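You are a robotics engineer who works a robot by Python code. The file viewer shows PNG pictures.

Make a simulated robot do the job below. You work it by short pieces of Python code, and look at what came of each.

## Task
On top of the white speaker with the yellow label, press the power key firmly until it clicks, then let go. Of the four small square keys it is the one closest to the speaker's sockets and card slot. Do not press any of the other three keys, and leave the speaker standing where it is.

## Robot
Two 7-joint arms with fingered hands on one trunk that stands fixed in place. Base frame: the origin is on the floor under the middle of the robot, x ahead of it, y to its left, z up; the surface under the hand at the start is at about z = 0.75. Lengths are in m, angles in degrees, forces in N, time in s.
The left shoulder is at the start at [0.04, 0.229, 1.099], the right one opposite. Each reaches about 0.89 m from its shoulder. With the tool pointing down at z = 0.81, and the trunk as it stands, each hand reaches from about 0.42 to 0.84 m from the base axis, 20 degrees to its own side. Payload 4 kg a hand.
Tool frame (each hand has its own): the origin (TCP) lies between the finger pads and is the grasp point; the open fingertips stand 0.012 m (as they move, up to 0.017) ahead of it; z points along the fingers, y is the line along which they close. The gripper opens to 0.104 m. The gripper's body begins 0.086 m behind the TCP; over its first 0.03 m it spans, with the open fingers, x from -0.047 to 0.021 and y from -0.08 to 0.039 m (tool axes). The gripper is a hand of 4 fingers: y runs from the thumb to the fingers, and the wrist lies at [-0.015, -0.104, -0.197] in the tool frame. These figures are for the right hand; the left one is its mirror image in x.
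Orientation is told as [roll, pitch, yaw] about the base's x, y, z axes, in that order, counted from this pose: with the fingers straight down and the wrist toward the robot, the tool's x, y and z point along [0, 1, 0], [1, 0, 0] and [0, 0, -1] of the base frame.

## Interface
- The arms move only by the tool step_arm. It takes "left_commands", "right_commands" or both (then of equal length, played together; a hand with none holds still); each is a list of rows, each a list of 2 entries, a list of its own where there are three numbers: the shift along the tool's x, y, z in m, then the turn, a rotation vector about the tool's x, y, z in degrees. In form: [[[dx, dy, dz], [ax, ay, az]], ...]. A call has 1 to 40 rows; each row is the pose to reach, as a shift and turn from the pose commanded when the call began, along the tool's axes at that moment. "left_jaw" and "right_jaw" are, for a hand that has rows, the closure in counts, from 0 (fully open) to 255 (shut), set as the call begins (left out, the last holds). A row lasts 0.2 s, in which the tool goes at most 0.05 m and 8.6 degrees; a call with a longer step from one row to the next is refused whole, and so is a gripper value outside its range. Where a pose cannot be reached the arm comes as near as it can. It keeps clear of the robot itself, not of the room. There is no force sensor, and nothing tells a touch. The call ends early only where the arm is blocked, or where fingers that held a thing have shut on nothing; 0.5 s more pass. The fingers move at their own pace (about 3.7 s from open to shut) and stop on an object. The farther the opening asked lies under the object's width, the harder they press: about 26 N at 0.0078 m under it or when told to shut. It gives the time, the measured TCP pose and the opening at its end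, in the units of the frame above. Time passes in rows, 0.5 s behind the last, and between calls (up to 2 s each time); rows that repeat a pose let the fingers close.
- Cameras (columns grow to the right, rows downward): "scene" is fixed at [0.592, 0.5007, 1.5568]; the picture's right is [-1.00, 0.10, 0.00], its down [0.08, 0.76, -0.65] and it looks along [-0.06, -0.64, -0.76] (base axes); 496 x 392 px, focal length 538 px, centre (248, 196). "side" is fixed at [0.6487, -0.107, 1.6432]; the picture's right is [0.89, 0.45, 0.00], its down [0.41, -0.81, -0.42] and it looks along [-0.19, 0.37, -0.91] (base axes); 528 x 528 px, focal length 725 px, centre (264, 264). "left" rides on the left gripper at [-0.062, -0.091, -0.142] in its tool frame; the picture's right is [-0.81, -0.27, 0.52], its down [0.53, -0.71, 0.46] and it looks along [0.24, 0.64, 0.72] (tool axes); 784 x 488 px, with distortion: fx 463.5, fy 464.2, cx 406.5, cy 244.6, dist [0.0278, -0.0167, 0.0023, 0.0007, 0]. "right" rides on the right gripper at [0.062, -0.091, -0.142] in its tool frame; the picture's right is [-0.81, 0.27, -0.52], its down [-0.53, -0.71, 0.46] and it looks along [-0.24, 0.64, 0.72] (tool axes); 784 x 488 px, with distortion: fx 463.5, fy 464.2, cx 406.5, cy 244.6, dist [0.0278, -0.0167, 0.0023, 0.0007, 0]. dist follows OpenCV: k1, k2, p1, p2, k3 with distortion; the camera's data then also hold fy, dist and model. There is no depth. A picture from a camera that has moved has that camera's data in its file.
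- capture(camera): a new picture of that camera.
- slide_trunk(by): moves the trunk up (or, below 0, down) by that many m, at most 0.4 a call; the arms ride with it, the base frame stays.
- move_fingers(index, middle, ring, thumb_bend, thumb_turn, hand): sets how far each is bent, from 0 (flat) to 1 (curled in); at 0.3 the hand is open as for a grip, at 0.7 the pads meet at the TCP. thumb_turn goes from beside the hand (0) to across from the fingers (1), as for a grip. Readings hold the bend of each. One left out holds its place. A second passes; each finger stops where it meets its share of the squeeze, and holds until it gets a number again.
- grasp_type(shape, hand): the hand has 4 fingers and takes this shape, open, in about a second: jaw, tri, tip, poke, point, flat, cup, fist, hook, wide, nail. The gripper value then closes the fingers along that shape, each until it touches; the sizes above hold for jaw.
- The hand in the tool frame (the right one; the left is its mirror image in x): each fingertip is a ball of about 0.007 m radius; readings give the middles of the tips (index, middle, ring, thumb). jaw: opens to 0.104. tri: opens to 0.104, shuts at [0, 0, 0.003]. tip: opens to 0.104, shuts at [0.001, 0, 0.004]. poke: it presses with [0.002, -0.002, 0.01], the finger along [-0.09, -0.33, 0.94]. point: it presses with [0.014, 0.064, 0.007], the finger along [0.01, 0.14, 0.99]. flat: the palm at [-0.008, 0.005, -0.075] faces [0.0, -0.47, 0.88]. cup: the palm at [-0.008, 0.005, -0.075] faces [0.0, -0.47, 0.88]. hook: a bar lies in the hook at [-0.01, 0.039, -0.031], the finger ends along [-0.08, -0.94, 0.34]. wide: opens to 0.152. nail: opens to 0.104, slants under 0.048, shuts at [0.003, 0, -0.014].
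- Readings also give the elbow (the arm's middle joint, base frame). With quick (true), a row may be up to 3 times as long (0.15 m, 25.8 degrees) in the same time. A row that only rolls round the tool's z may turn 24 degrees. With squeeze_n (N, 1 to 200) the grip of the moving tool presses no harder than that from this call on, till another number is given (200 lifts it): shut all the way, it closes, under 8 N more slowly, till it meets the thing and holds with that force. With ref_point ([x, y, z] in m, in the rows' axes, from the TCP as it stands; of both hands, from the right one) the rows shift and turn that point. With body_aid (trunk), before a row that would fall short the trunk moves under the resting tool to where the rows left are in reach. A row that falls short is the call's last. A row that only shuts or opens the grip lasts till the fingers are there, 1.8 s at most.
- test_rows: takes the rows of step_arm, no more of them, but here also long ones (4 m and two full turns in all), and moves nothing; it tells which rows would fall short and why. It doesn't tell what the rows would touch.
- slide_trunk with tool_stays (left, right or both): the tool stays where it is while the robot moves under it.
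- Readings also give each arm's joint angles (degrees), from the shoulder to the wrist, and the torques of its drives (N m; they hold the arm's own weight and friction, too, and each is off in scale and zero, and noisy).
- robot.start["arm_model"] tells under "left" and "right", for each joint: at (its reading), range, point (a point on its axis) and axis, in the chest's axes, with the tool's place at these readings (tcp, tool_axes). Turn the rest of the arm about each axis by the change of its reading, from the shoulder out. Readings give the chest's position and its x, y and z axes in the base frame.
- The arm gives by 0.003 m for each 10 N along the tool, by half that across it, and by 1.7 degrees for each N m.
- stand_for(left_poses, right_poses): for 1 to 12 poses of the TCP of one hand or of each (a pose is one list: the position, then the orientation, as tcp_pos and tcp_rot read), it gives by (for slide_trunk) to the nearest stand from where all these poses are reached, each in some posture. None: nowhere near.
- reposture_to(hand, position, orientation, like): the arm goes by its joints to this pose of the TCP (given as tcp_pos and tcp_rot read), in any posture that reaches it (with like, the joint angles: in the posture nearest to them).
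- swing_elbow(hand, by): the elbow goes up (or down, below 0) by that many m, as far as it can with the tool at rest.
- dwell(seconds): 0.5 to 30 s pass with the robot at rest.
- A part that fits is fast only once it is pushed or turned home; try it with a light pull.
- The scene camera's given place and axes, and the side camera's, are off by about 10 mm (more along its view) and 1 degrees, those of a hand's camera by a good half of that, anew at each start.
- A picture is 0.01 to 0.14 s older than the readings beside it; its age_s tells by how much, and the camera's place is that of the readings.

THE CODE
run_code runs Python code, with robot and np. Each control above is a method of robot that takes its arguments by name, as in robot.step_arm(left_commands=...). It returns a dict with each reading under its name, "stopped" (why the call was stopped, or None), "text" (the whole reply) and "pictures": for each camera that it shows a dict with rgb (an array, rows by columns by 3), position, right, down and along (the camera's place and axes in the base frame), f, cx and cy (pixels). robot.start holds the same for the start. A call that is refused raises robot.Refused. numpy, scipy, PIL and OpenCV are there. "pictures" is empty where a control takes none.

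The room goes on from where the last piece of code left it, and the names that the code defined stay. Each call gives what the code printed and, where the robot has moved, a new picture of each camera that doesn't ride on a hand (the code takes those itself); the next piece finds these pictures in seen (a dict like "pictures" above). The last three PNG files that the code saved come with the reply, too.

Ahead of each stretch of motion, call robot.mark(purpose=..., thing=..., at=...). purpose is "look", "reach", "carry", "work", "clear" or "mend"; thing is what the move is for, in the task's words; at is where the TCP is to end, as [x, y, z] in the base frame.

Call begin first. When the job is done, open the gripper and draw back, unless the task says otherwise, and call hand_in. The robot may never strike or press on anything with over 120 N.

Request:
begin()

```text
The code runs in /workdir/runs/start0.
time_s: 0.0
left_tcp_pos: [0.5209, 0.3384, 1.0618]
left_tcp_rot: [0.2, 0.1, -0.1]
left_grip_width: 0.1035
left_shape: jaw
left_bend: [0.3, 0.3, 0.3, 0.3, 0.97]
left_fingertips: [[-0.0059, 0.0579, 0.003], [0.0107, 0.0584, 0.0046], [0.028, 0.0603, 0.0002], [0.0001, -0.0594, 0.002]]
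left_joint angles: [61.7, 49.4, -17.5, 113.0, 58.5, -113.5, 31.2]
left_joint torques: [13.62, 4.97, 5.68, 0.86, -0.6, 0.54, -0.17]
left_elbow: [0.2576, 0.4853, 1.0163]
right_tcp_pos: [0.5834, -0.1256, 1.0408]
right_tcp_rot: [-0.1, 0.0, 0.0]
right_grip_width: 0.1037
right_shape: jaw
right_bend: [0.3, 0.3, 0.3, 0.3, 0.97]
right_fingertips: [[0.006, 0.058, 0.0026], [-0.0112, 0.0591, 0.004], [-0.0284, 0.0591, 0.0007], [0.0004, -0.0581, 0.0019]]
right_joint angles: [73.9, 23.6, -41.5, 104.0, 43.6, -113.5, 48.3]
right_joint torques: [17.89, -0.11, 6.68, 2.33, -0.36, 0.49, 0.02]
right_elbow: [0.3598, -0.349, 1.0297]
trunk travel left (down, up): [-0.304, 0.203]
chest position: [0.015, -0.0005, 1.0992]
chest axes: [[0.9999, -0.0002, -0.0137], [0.0002, 1.0, 0.0], [0.0137, 0.0, 0.9999]]
at 0 s; pictures: scene, side
```

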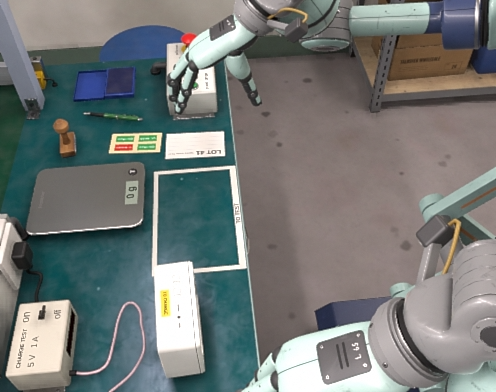

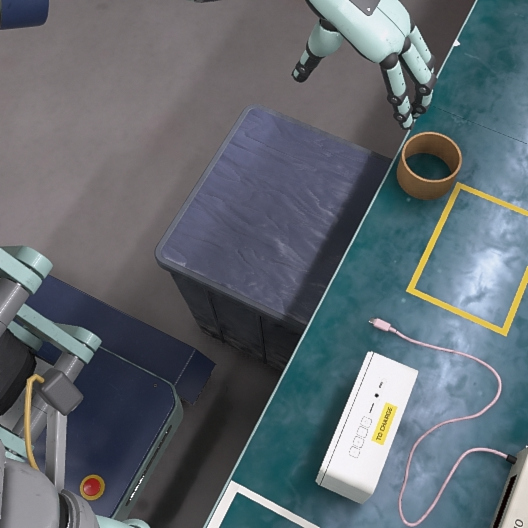

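```python
from PIL import Image
import cv2
print(robot.start.keys())
P=robot.start['pictures']
for k,v in P.items(): print(k,{a:b for a,b in v.items() if a!='rgb'})
def crop(p,box,s,name):
    im=Image.fromarray(p['rgb']).crop(box); im=im.resize((im.width*s,im.height*s),Image.BICUBIC); im.save(name)
crop(P['side'],(305,340,435,510),6,'a.png')
crop(P['scene'],(140,250,220,390),7,'b.png')
l=robot.capture(camera='left'); r=robot.capture(camera='right')
Image.fromarray(np.vstack([l['pictures']['left']['rgb'],r['pictures']['right']['rgb']])).save('c.png')
print(robot.start['arm_model'])
```

```text
dict_keys(['stopped', 'text', 'time_s', 'left_tcp_pos', 'left_tcp_rot', 'left_grip_width', 'left_shape', 'left_bend', 'left_fingertips', 'left_joint angles', 'left_joint torques', 'left_elbow', 'right_tcp_pos', 'right_tcp_rot', 'right_grip_width', 'right_shape', 'right_bend', 'right_fingertips', 'right_joint angles', 'right_joint torques', 'right_elbow', 'trunk travel left (down, up)', 'chest position', 'chest axes', 'pictures', 'arm_model'])
scene {'position': array([0.592 , 0.5007, 1.5568]), 'right': array([-0.9951,  0.0993,  0.    ]), 'down': array([ 0.0756,  0.7578, -0.6481]), 'along': array([-0.0644, -0.6449, -0.7615]), 'f': 538.5, 'cx': 248.0, 'cy': 196.0, 'age_s': 0.023}
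right {'position': array([ 0.4914, -0.0623,  1.1822]), 'right': array([ 0.2729, -0.8097,  0.5196]), 'down': array([-0.7135, -0.5326, -0.4553]), 'along': array([ 0.6453, -0.2465, -0.723 ]), 'f': 463.5, 'cx': 406.5, 'cy': 244.6, 'fy': 464.2, 'dist': array([ 0.0278, -0.0167,  0.0023,  0.0007,  0.    ]), 'model': 'radial', 'age_s': 0.038}
left {'position': array([0.4301, 0.2755, 1.2035]), 'right': array([-0.2753, -0.8082, -0.5206]), 'down': array([-0.7135,  0.5346, -0.4528]), 'along': array([ 0.6444,  0.2469, -0.7238]), 'f': 463.5, 'cx': 406.5, 'cy': 244.6, 'fy': 464.2, 'dist': array([ 0.0278, -0.0167,  0.0023,  0.0007,  0.    ]), 'model': 'radial', 'age_s': 0.031}
side {'position': array([ 0.6487, -0.107 ,  1.6432]), 'right': array([0.891, 0.454, 0.   ]), 'down': array([ 0.4128, -0.8101, -0.4164]), 'along': array([-0.1891,  0.3711, -0.9092]), 'f': 725.3, 'cx': 264.0, 'cy': 264.0, 'age_s': 0.043}
{'left': {'at': [61.7, 49.41, -17.47, 113.03, 58.53, -113.52, 31.16], 'range': [[-66.0, 170.0], [-23.0, 147.0], [-147.0, 147.0], [2.0, 144.0], [-164.0, 164.0], [-115.0, 115.0], [-172.0, 172.0]], 'point': [[0.025, 0.1579, 0.0007], [0.025, 0.2289, 0.0007], [0.0846, 0.3074, -0.0304], [0.2433, 0.4845, -0.0804], [0.3041, 0.4553, 0.0007], [0.3826, 0.353, 0.1722], [0.4168, 0.3532, 0.1291]], 'axis': [[0.0, -1.0, 0.0], [0.4621, 0.0, 0.8868], [-0.577, -0.7594, 0.3007], [0.5036, -0.6206, -0.601], [-0.3659, 0.4769, -0.7992], [-0.4046, -0.8548, -0.3249], [-0.6224, -0.0028, 0.7827]], 'slides': [False, False, False, False, False, False, False], 'tcp': [0.4921, 0.3387, -0.0223], 'tool_axes': [[-0.0004, 1.0, 0.0033], [0.9997, 0.0003, 0.026], [0.026, 0.0033, -0.9997]]}, 'right': {'at': [73.89, 23.65, -41.51, 103.96, 43.56, -113.54, 48.33], 'range': [[-66.0, 170.0], [-23.0, 147.0], [-147.0, 147.0], [2.0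, 144.0], [-164.0, 164.0], [-115.0, 115.0], [-172.0, 172.0]], 'point': [[0.025, -0.1579, 0.0007], [0.025, -0.2289, 0.0007], [0.1163, -0.2704, -0.0243], [0.3432, -0.3486, -0.0629], [0.3956, -0.2868, 0.0045], [0.4445, -0.1396, 0.1528], [0.4788, -0.1397, 0.1098]], 'axis': [[0.0, -1.0, 0.0], [-0.2643, 0.0, -0.9644], [0.8835, -0.4011, -0.2421], [-0.1145, -0.6859, 0.7186], [0.2278, 0.686, 0.6911], [0.5834, -0.6644, 0.4672], [0.6238, -0.0019, -0.7816]], 'slides': [False, False, False, False, False, False, False], 'tcp': [0.5544, -0.125, -0.0415], 'tool_axes': [[0.0007, 1.0, -0.0018], [0.9996, -0.0006, 0.0278], [0.0278, -0.0019, -0.9996]]}}
at 0 s; pictures: a.png, b.png, c.png
```

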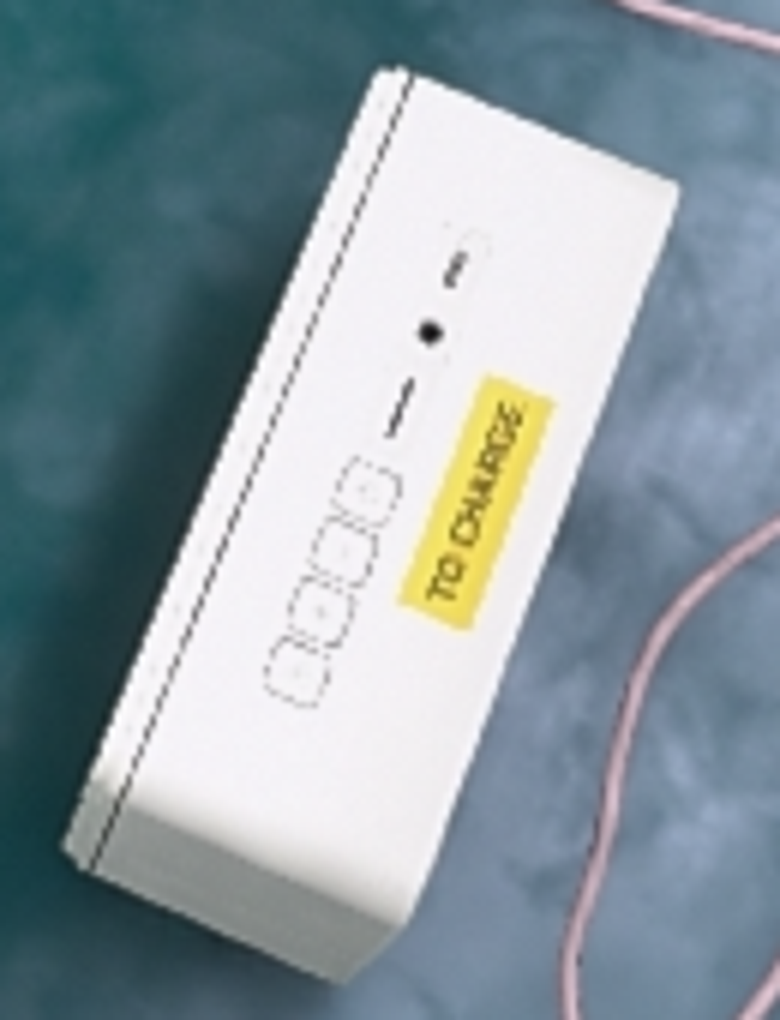

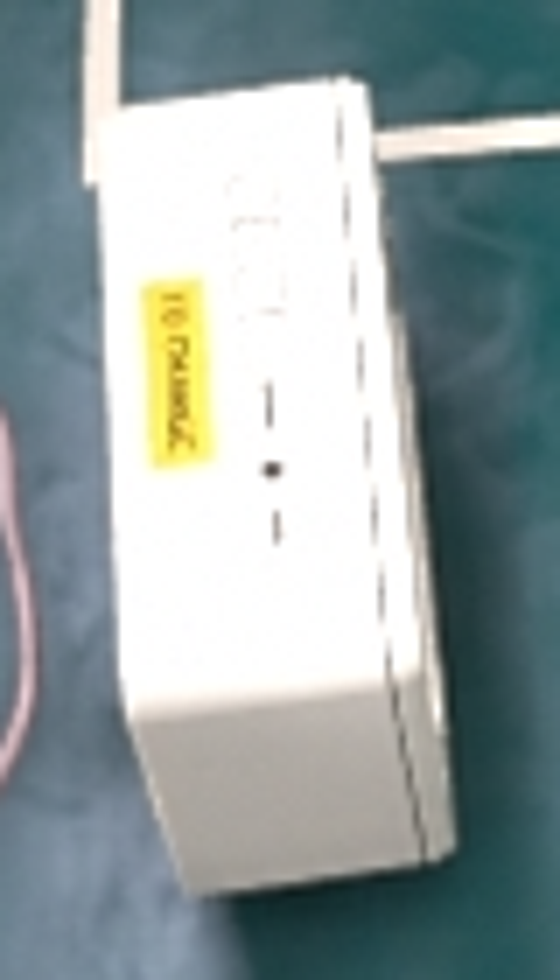

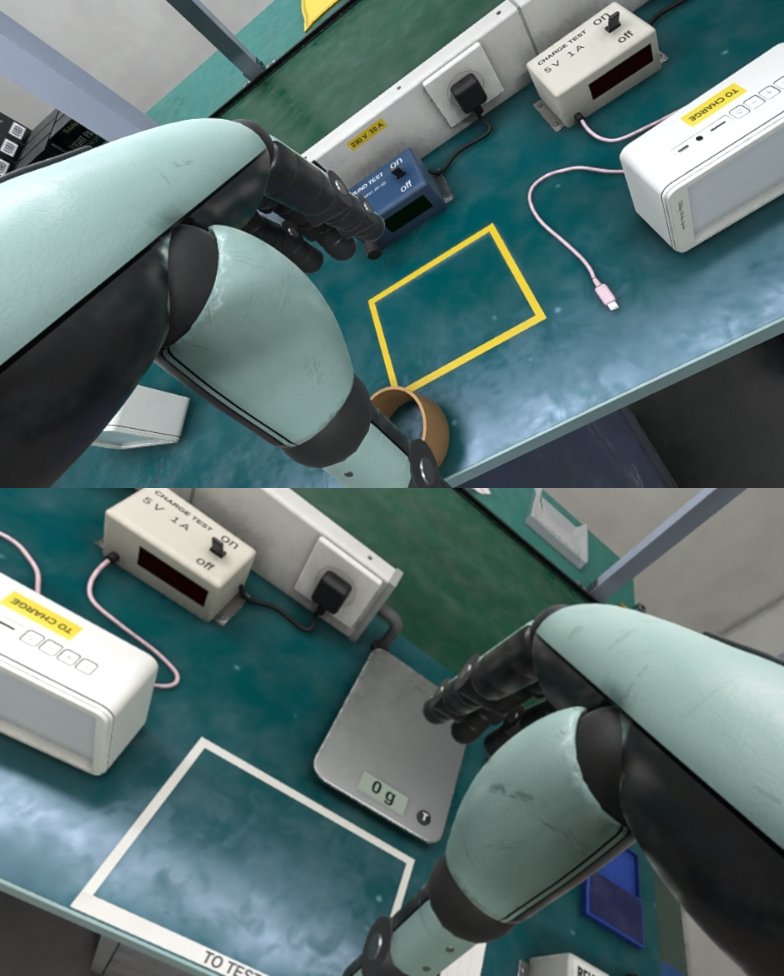

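```python
def avg(cam,n=6):
    ps=[robot.capture(camera=cam)['pictures'][cam] for _ in range(n)]
    p=dict(ps[-1]); p['rgb']=np.mean([q['rgb'].astype(float) for q in ps],0).round().astype(np.uint8); return p
C={c:avg(c) for c in ['left','right','side','scene']}
crop(C['left'],(664,70,784,170),9,'a.png')
crop(C['right'],(0,95,120,205),9,'b.png')
crop(C['side'],(340,370,410,465),11,'c.png')
```

```text
at 0 s; pictures: a.png, b.png, c.png
```

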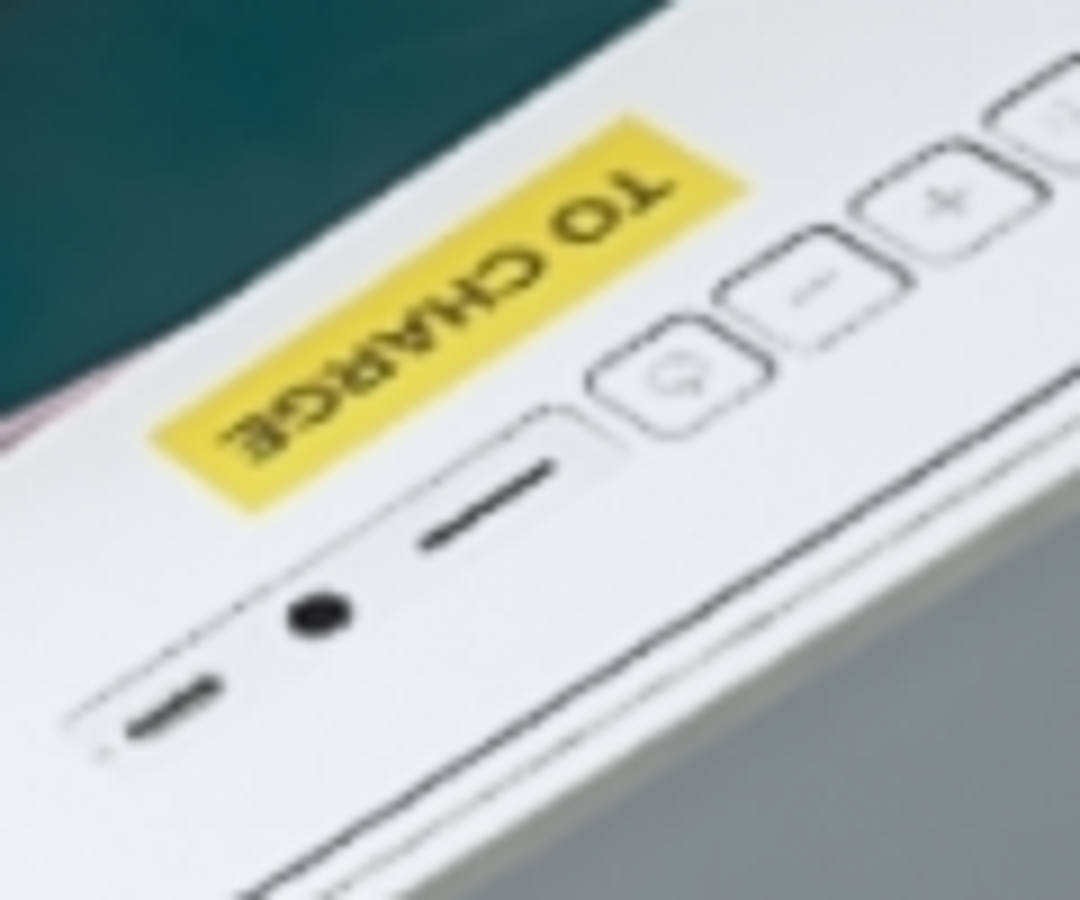

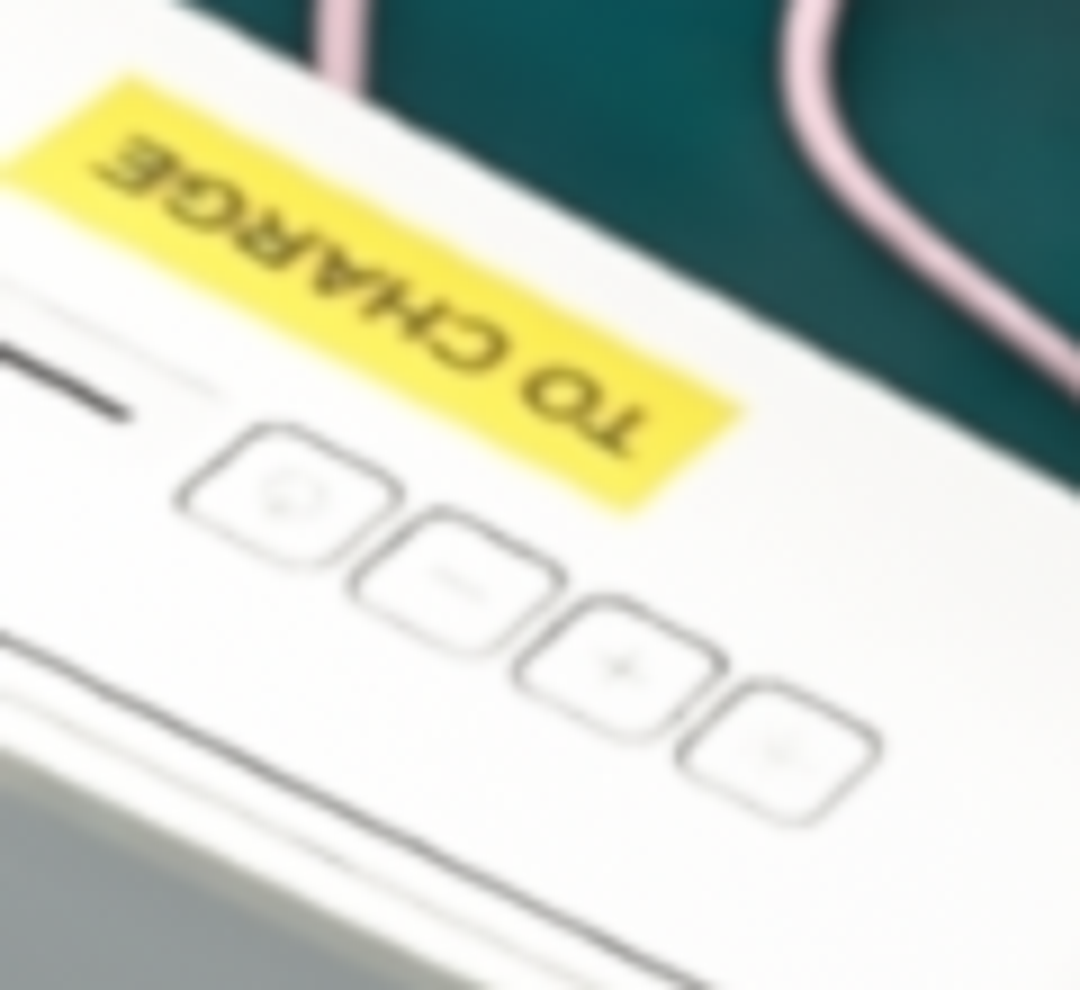

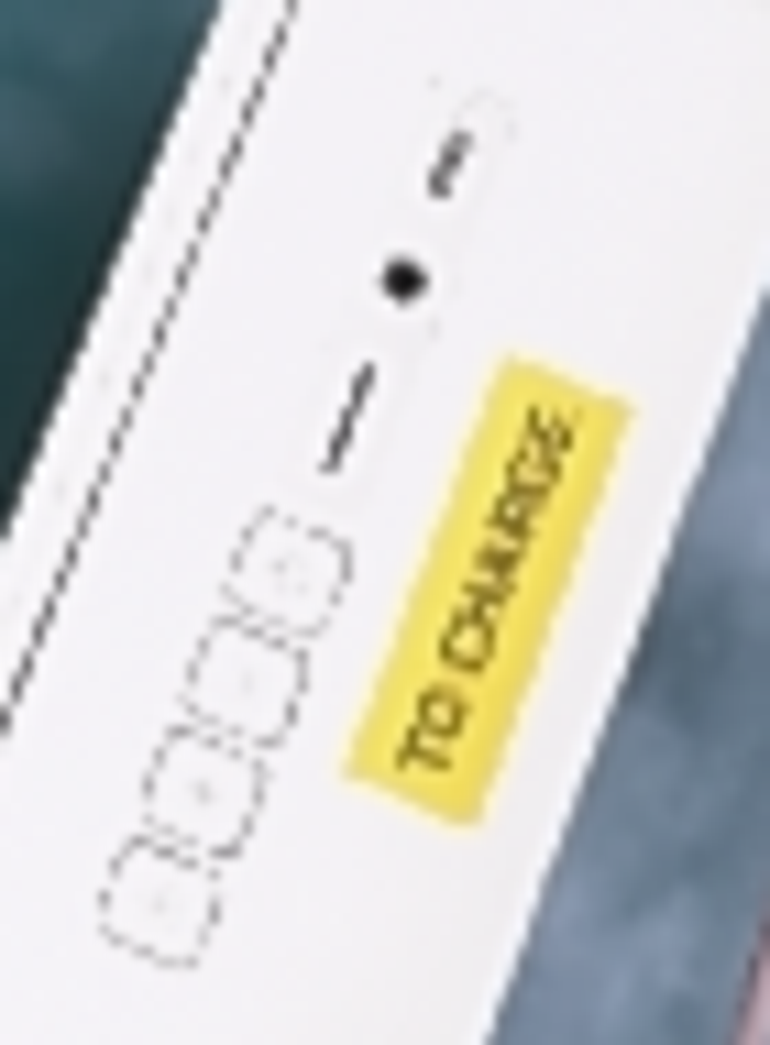

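```python
from scipy.spatial.transform import Rotation as Rot
from scipy.optimize import least_squares
def Kd(p): return np.array([[p['f'],0,p['cx']],[0,p.get('fy',p['f']),p['cy']],[0,0,1.]]), np.array(p.get('dist',np.zeros(5)),float)
def Rc(p): return np.array([p['right'],p['down'],p['along']]).T
def ray(p,uv):
    K,d=Kd(p); n=cv2.undistortPoints(np.array([[uv]],float),K,d)[0,0]
    v=Rc(p)@np.array([n[0],n[1],1]); return np.array(p['position']),v/np.linalg.norm(v)
def proj(p,X):
    K,d=Kd(p); Xc=(np.atleast_2d(X)-p['position'])@Rc(p)
    return cv2.projectPoints(Xc.astype(float),np.zeros(3),np.zeros(3),K,d)[0][:,0]
def tri(rs):
    A=sum(np.eye(3)-np.outer(v,v) for o,v in rs); b=sum((np.eye(3)-np.outer(v,v))@o for o,v in rs)
    X=np.linalg.solve(A,b); return X,[round(1000*np.linalg.norm(np.cross(X-o,v)),1) for o,v in rs]
f=lambda o,s:(lambda x,y:(o[0]+x/s-.5,o[1]+y/s-.5))
L=f((664,70),9);R=f((0,95),9);S=f((340,370),11);N=f((140,250),7)
obs={'pow':{'left':L(680,376),'right':R(290,496),'side':S(290,572)},
'minus':{'left':L(813,289),'right':R(457,582),'side':S(248,682)},
'plus':{'left':L(948,202),'right':R(620,667),'side':S(204,792)},
'k4':{'right':R(778,752),'side':S(160,903)},
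'jack':{'left':L(320,614),'side':S(403,281),'scene':N(272,470)},
'lTn':{'left':L(752,187),'right':R(628,520),'side':S(342,775),'scene':N(204,275)},
'lTf':{'left':L(629,110),'right':R(748,408),'side':S(477,832),'scene':N(139,283)},
'lEn':{'left':L(254,519),'right':R(-5,178),'side':S(506,350),'scene':N(214,464)},
'lEf':{'left':L(144,436),'right':R(130,68),'side':S(637,405),'scene':N(151,472)},
'slot':{'left':L(553,464),'right':R(130,418),'side':S(328,473),'scene':N(267,380)}}
for k,o in obs.items():
    print(k,*tri([ray(C[c],uv) for c,uv in o.items()]))
    if 'left' in o and 'right' in o: print('   LR',*tri([ray(C[c],o[c]) for c in ('left','right')]))
```

```text
pow [0.67016796 0.09904219 0.85088309] [np.float64(1.3), np.float64(2.1), np.float64(1.4)]
   LR [0.67129441 0.09947457 0.85004638] [np.float64(1.5), np.float64(1.5)]
minus [0.6708164  0.0871059  0.85087802] [np.float64(1.3), np.float64(2.2), np.float64(1.3)]
   LR [0.67193135 0.08746992 0.85002981] [np.float64(1.6), np.float64(1.6)]
plus [0.67133368 0.07520214 0.85087851] [np.float64(1.4), np.float64(2.3), np.float64(1.3)]
   LR [0.6725092  0.0754864  0.84994335] [np.float64(1.7), np.float64(1.7)]
k4 [0.67058846 0.06120945 0.85769852] [np.float64(0.1), np.float64(0.1)]
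jack [0.66162736 0.12989868 0.8581571 ] [np.float64(6.2), np.float64(5.8), np.float64(8.5)]
lTn [0.67696037 0.08132482 0.85831745] [np.float64(6.1), np.float64(3.9), np.float64(4.4), np.float64(9.5)]
   LR [0.68414045 0.08341393 0.85016012] [np.float64(1.4), np.float64(1.4)]
lTf [0.69062484 0.08206666 0.85887679] [np.float64(6.0), np.float64(3.8), np.float64(4.6), np.float64(9.4)]
   LR [0.69799938 0.08412123 0.85086049] [np.float64(1.4), np.float64(1.4)]
lEn [0.67476979 0.12687208 0.85870334] [np.float64(6.6), np.float64(4.0), np.float64(4.4), np.float64(9.4)]
   LR [0.68227116 0.13012142 0.84969104] [np.float64(1.5), np.float64(1.5)]
lEf [0.68803352 0.12764083 0.85961532] [np.float64(6.7), np.float64(4.0), np.float64(4.9), np.float64(9.9)]
   LR [0.69595558 0.13098718 0.85072487] [np.float64(1.4), np.float64(1.4)]
slot [0.66389549 0.10806346 0.85774819] [np.float64(6.5), np.float64(3.9), np.float64(4.5), np.float64(9.5)]
   LR [0.67086193 0.11098468 0.84915017] [np.float64(1.5), np.float64(1.5)]
at 0 s; pictures: none, as the robot has not moved
```

```python
from PIL import ImageDraw
R0=np.array([[0,1,0],[1,0,0],[0,0,-1.]]).T
def Rt(rpy): return Rot.from_euler('xyz',rpy,degrees=True).as_matrix()@R0
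st=robot.start
def w(st,h,p): return np.array(st[h+'_tcp_pos'])+np.atleast_2d(p)@Rt(st[h+'_tcp_rot']).T
def show(p,box,s,name,pts=(),rad=None):
    im=Image.fromarray(p['rgb']).crop(box); im=im.resize((im.width*s,im.height*s),Image.BICUBIC); d=ImageDraw.Draw(im)
    for X in pts:
        u,v=proj(p,X)[0]; x=(u+.5-box[0])*s;y=(v+.5-box[1])*s
        r=3 if rad is None else rad*p['f']/((X-p['position'])@p['along'])*s
        d.ellipse([x-r,y-r,x+r,y+r],outline='red')
    im.save(name)
tips=w(st,'left',st['left_fingertips'])
print(proj(C['left'],tips), proj(C['left'],w(st,'left',[[-0.002,-0.002,0.01],[-0.014,0.064,0.007]])))
show(C['left'],(270,160,420,300),6,'a.png',tips,0.007)
show(C['side'],(280,30,450,140),6,'b.png',tips,0.007)
show(C['scene'],(160,60,280,130),8,'c.png',w(st,'right',st['right_fingertips']),0.007)
for rot in ([0,0,0],[0,-10,0],[0,-19,0],[0,-15,-15]):
    print(rot,robot.stand_for(left_poses=[[0.67,0.099,0.90]+rot,[0.67,0.099,0.85]+rot])['text'])
```

```text
[[381.60617395 222.7978045 ]
 [355.36772913 242.74264345]
 [320.80723206 254.97166595]
 [457.18878086 501.02150994]] [[420.00011781 341.5586708 ]
 [396.87613521 208.82738259]]
[0, 0, 0] by: 0.0
[0, -10, 0] by: 0.0
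[0, -19, 0] by: 0.0
[0, -15, -15] by: 0.0
at 0 s; pictures: scene, side, a.png, b.png, c.png
```

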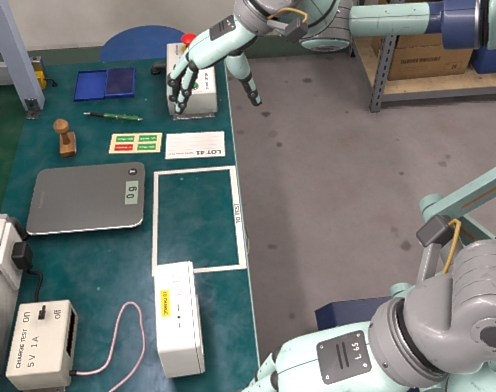

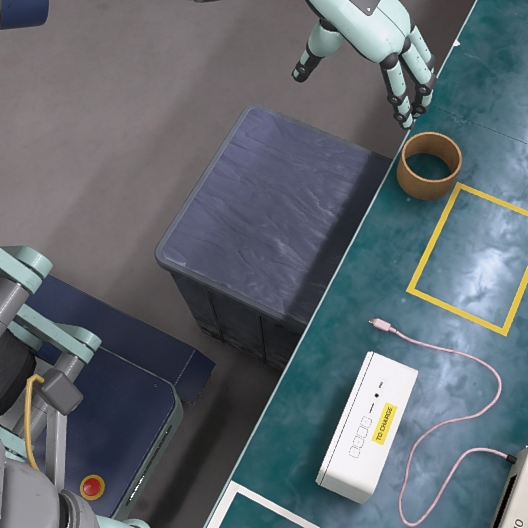

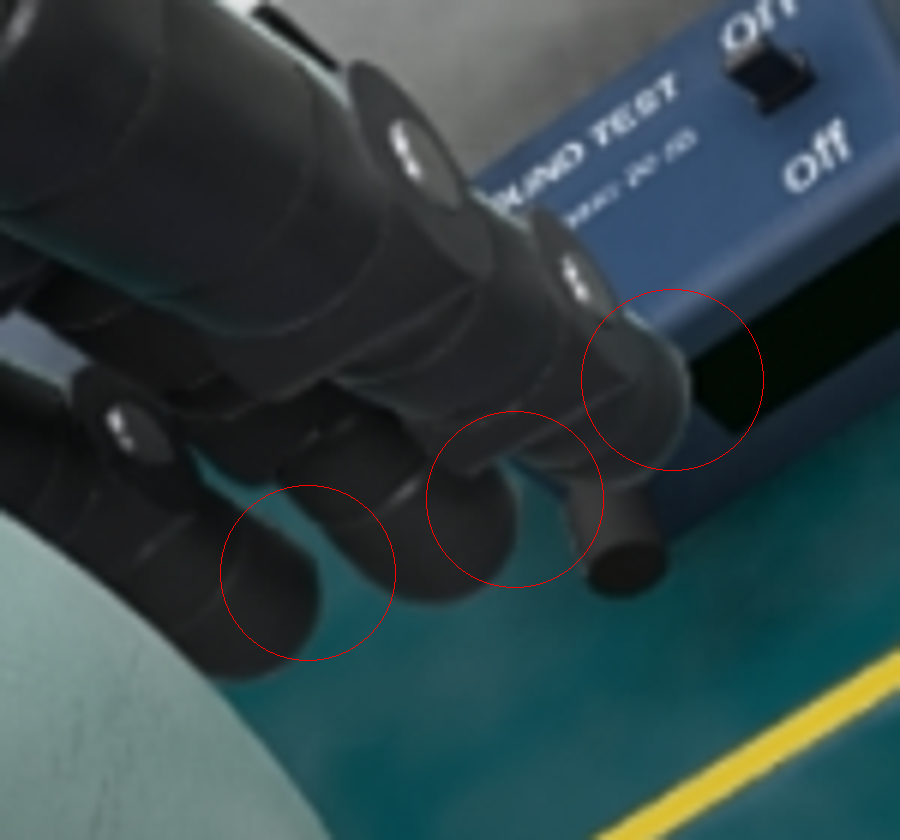

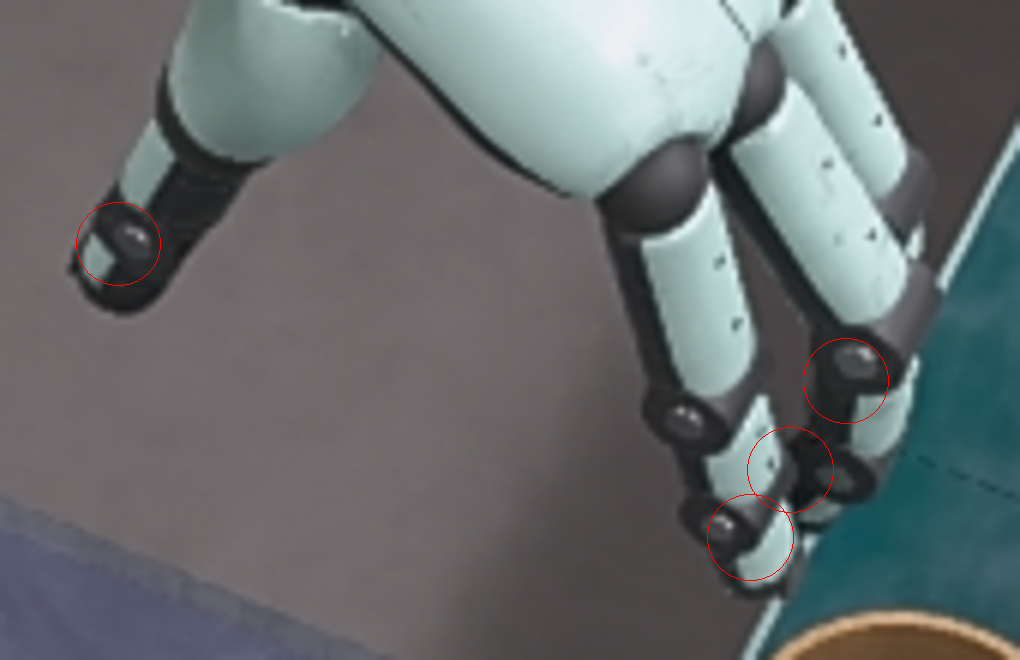

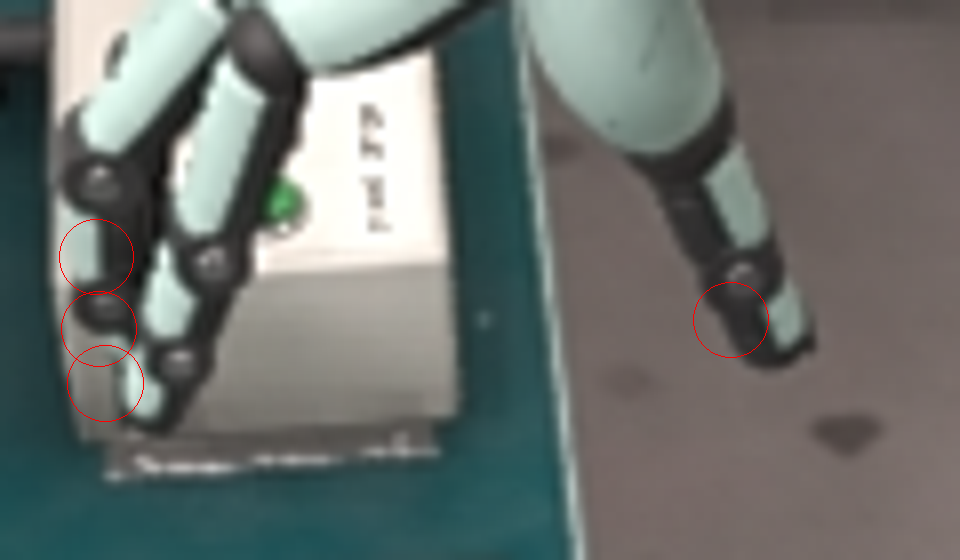

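```python
robot.mark(purpose="reach",thing="power key of the white speaker with the yellow label",at=[0.67,0.10,0.865])
s1=robot.grasp_type(shape='poke',hand='left'); print(s1['text'])
C1={c:avg(c) for c in ['left','side']}
tips=w(s1,'left',s1['left_fingertips'])
show(C1['left'],(0,0,784,488),2,'a.png',tips,0.007)
show(C1['side'],(280,10,450,140),6,'b.png',tips,0.007)
show(C['right'],(370,160,520,300),6,'c.png',w(st,'right',st['right_fingertips']),0.007)
```

```text
time_s: 1.6
left_tcp_pos: [0.5207, 0.34, 1.0613]
left_tcp_rot: [0.3, 0.1, -0.1]
left_grip_width: 0.0001
left_shape: poke
left_bend: [0.67, 0.92, 0.93, 1.0, 0.94]
left_fingertips: [[-0.0013, 0.0059, 0.0049], [0.0095, -0.0034, -0.0452], [0.0251, -0.0077, -0.0515], [-0.0118, 0.0005, -0.0372]]
left_joint angles: [61.5, 49.5, -17.4, 113.1, 58.5, -113.5, 31.1]
left_joint torques: [13.85, 5.19, 5.59, 0.98, -0.52, 0.44, -0.17]
left_elbow: [0.2576, 0.4853, 1.0163]
right_tcp_pos: [0.5824, -0.1251, 1.0417]
right_tcp_rot: [-0.1, 0.0, -0.1]
right_grip_width: 0.1037
right_shape: jaw
right_bend: [0.3, 0.3, 0.3, 0.3, 0.97]
right_fingertips: [[0.006, 0.058, 0.0026], [-0.0112, 0.0591, 0.004], [-0.0284, 0.0591, 0.0007], [0.0004, -0.0581, 0.0019]]
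right_joint angles: [73.9, 23.7, -41.5, 104.0, 43.6, -113.6, 48.3]
right_joint torques: [17.56, -0.21, 6.81, 2.36, -0.38, 0.51, 0.0]
right_elbow: [0.3598, -0.349, 1.0297]
trunk travel left (down, up): [-0.304, 0.203]
chest position: [0.0149, -0.0005, 1.0992]
chest axes: [[0.9999, -0.0002, -0.0136], [0.0002, 1.0, 0.0], [0.0136, 0.0, 0.9999]]
at 2 s; pictures: scene, side, a.png, b.png, c.png
```

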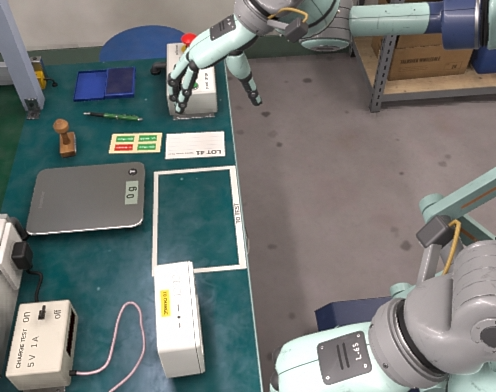

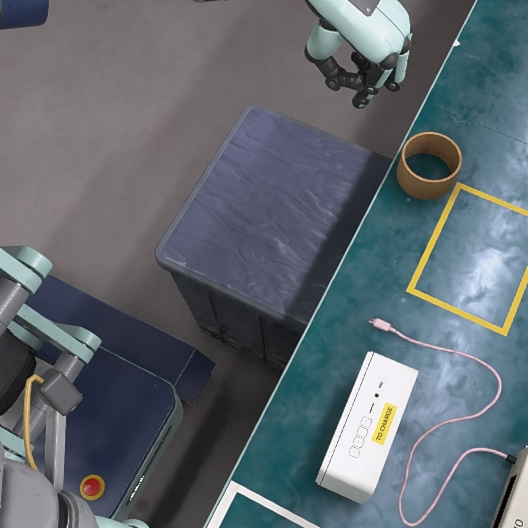

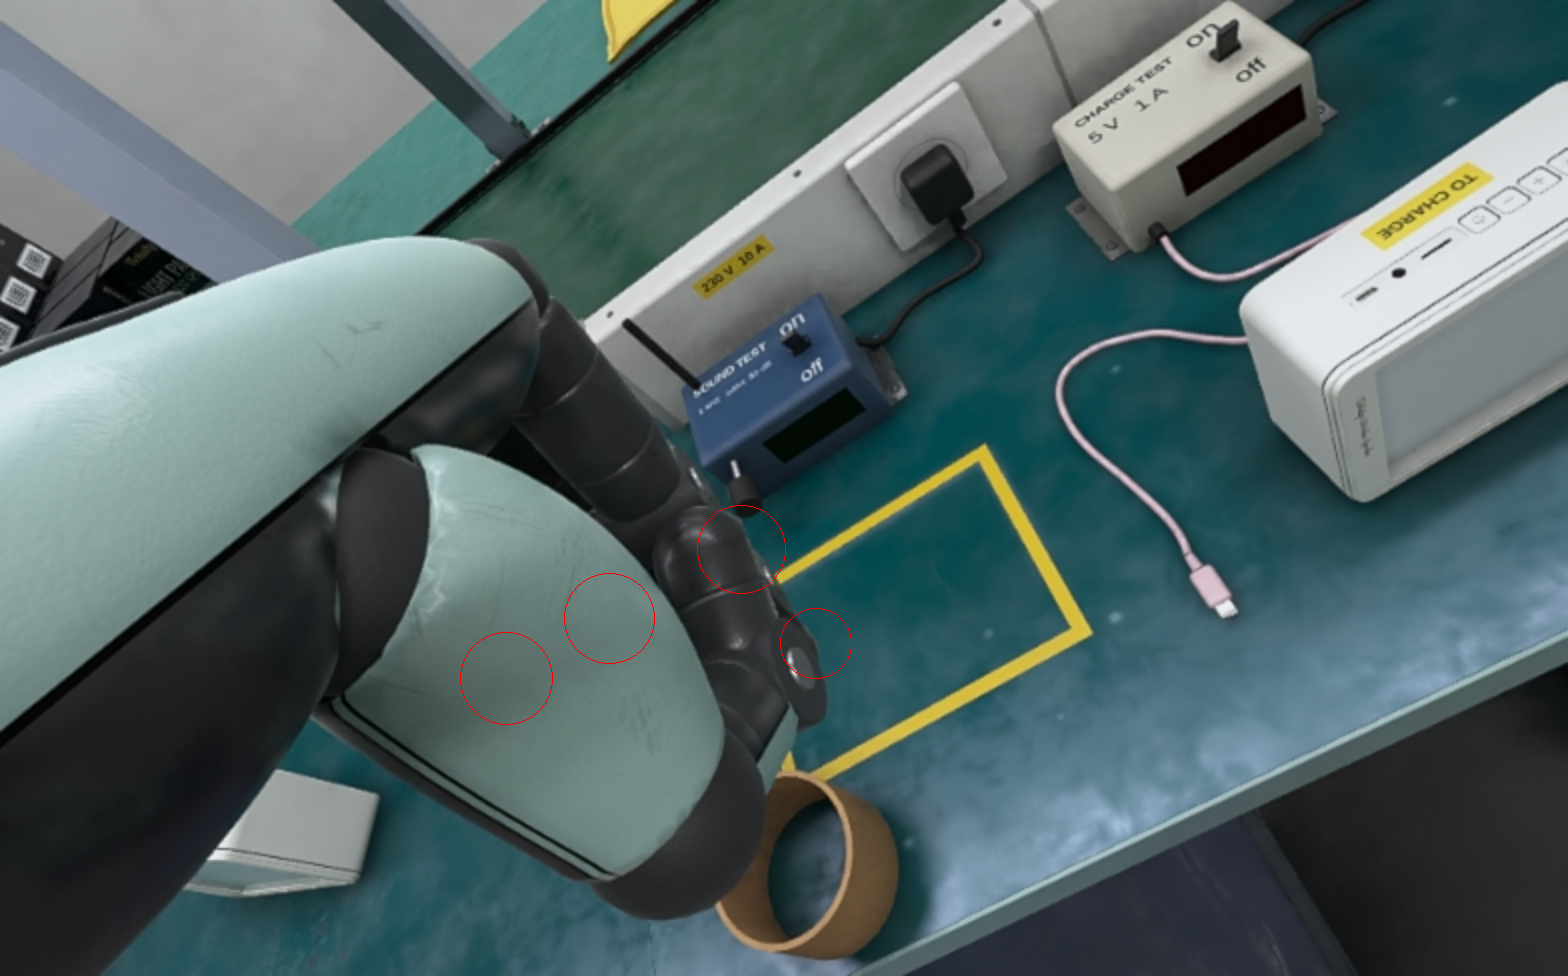

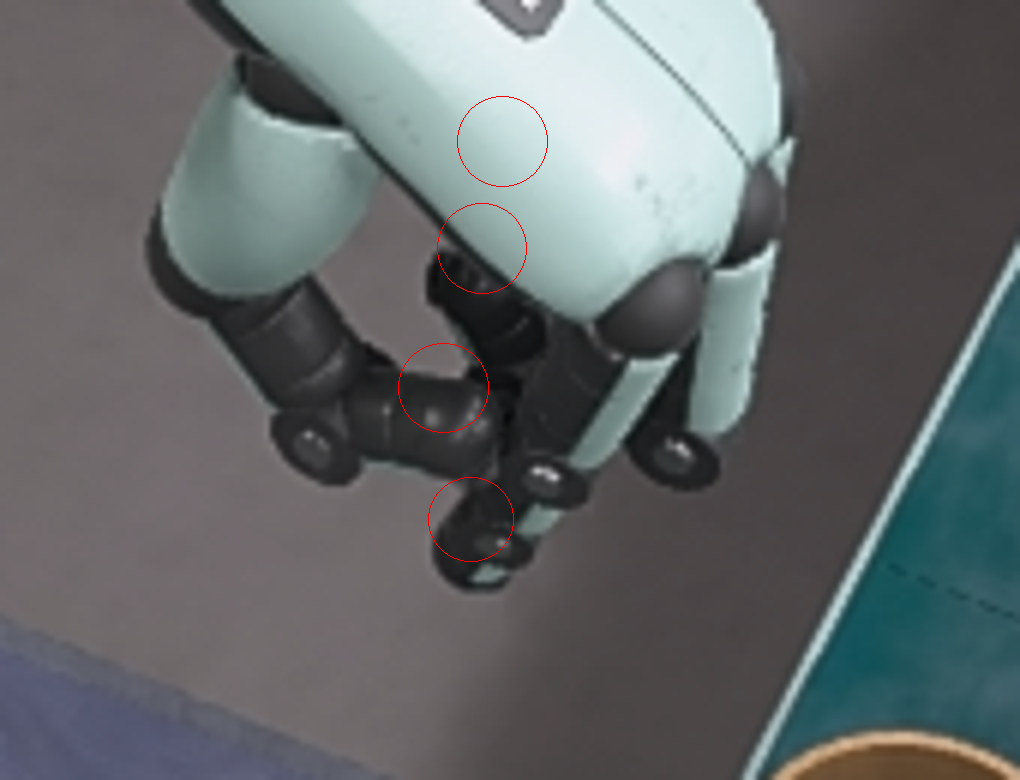

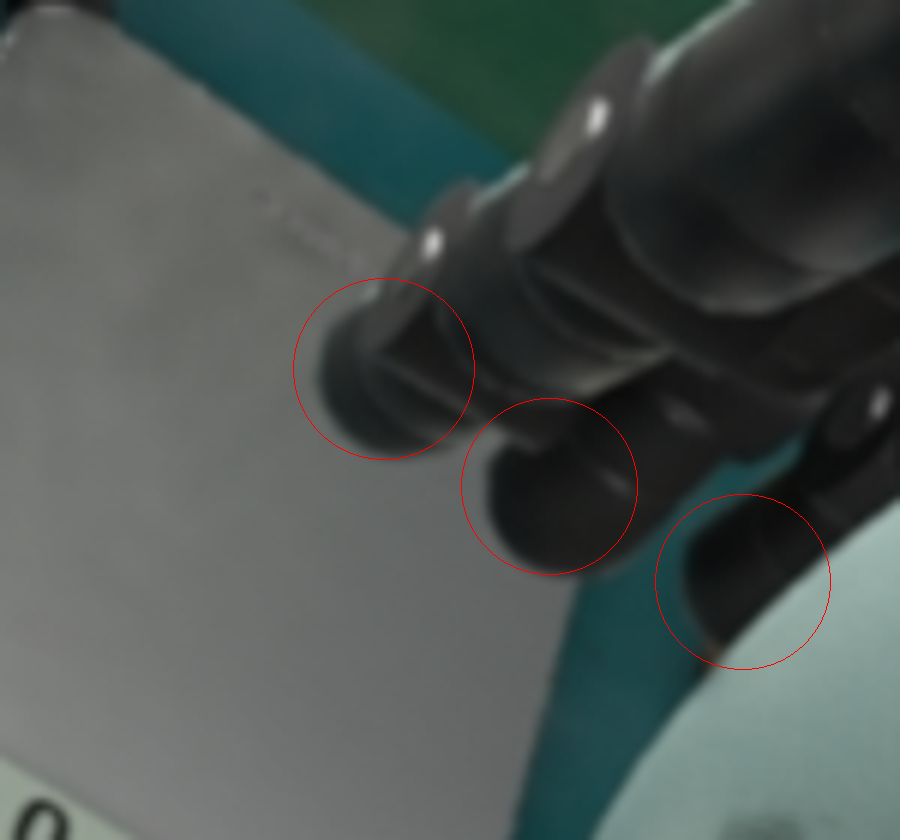

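```python
cmd_p=(np.array(st['left_tcp_pos'])+np.array(s1['left_tcp_pos']))/2
cmd_R=Rt((np.array(st['left_tcp_rot'])+np.array(s1['left_tcp_rot']))/2)
def rows_of(poses): return [[(cmd_R.T@(p-cmd_p)).tolist(),Rot.from_matrix(cmd_R.T@Rm).as_rotvec(degrees=True).tolist()] for p,Rm in poses]
def go(poses):
    global cmd_p,cmd_R
    s=robot.step_arm(left_commands=rows_of(poses)); cmd_p,cmd_R=poses[-1]
    print(s['stopped'],'cmd',cmd_p.round(4))
    for k in ['time_s','left_tcp_pos','left_tcp_rot','left_bend','left_fingertips','left_joint angles','left_joint torques','right_tcp_pos','chest position']: print(k,s[k])
    return s
Rg=Rt([-5.5,-19.3,-10]); print(Rg@np.array([0.09,-0.33,0.94]))
tipT=np.array([-0.002,-0.002,0.01])
pg=np.array([0.670,0.100,0.878])-Rg@tipT
rv=Rot.from_matrix(cmd_R.T@Rg).as_rotvec()
n=14; poses=[]
mid=np.array([pg[0],pg[1],0.97])
for i in range(1,n+1):
    t=i/n; t=t*t*(3-2*t)
    p=(1-t)**2*cmd_p+2*t*(1-t)*mid+t*t*pg
    poses.append((p,cmd_R@Rot.from_rotvec(rv*(1-(1-t)**2)).as_matrix()))
print(np.linalg.norm(np.diff([cmd_p]+[p for p,_ in poses],axis=0),axis=1).round(3))
print(robot.test_rows(left_commands=rows_of(poses))['text'])
print(robot.capture(camera='side')['text'])
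```

```text
[ 5.51624098e-04 -6.14473265e-04 -1.00029961e+00]
[0.008 0.023 0.034 0.04  0.043 0.042 0.038 0.032 0.026 0.02  0.015 0.011
 0.007 0.002]
every row is in reach
left fingertips at the last pose, as now bent (base frame): [[0.676, 0.1, 0.887], [0.654, 0.119, 0.93], [0.651, 0.136, 0.933], [0.656, 0.098, 0.925]]
taken
at 2 s; pictures: scene, side
```

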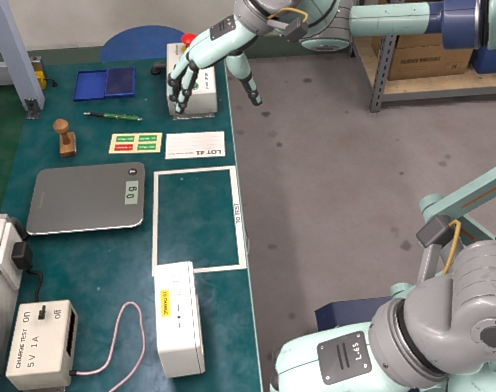

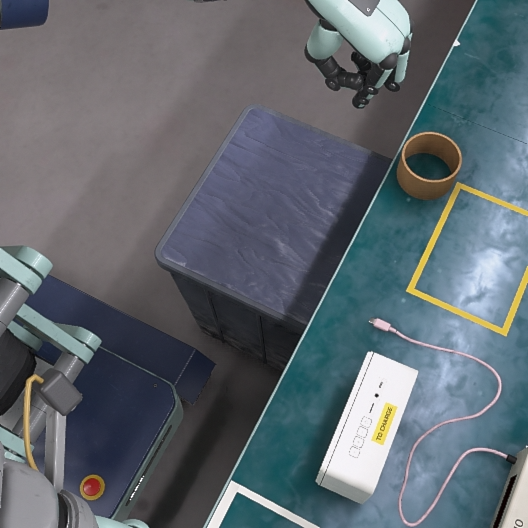

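```python
robot.mark(purpose="reach",thing="power key of the white speaker with the yellow label",at=pg.round(4).tolist())
s2=go(poses)
C2={c:avg(c,3) for c in ['left','right','side','scene']}
tips=w(s2,'left',s2['left_fingertips']); print(tips)
show(C2['left'],(0,0,784,488),2,'a.png',tips[:1],0.007)
show(C2['right'],(0,45,160,205),6,'b.png',tips[:1],0.007)
show(C2['side'],(310,350,420,470),8,'c.png',tips[:1],0.007)
```

```text
None cmd [0.6692 0.1031 0.8879]
time_s 5.4
left_tcp_pos [0.6696, 0.1035, 0.8894]
left_tcp_rot [-5.4, -19.2, -9.7]
left_bend [0.71, 0.93, 0.95, 1.0, 1.0]
left_fingertips [[-0.0021, 0.0013, 0.003], [0.0088, -0.0039, -0.0469], [0.0246, -0.007, -0.0554], [-0.006, -0.0032, -0.041]]
left_joint angles [49.6, 26.6, -41.7, 101.0, 24.6, -69.9, 38.2]
left_joint torques [16.91, 1.87, 7.65, 4.7, -0.68, 0.62, -0.01]
right_tcp_pos [0.5824, -0.1251, 1.0417]
chest position [0.0151, -0.0005, 1.099]
[[0.67131443 0.10079952 0.88719361]
 [0.65332196 0.11964816 0.93143002]
 [0.65096018 0.13682142 0.9369979 ]
 [0.65285004 0.10421752 0.92742846]]
at 5 s; pictures: scene, side, a.png, b.png, c.png
```

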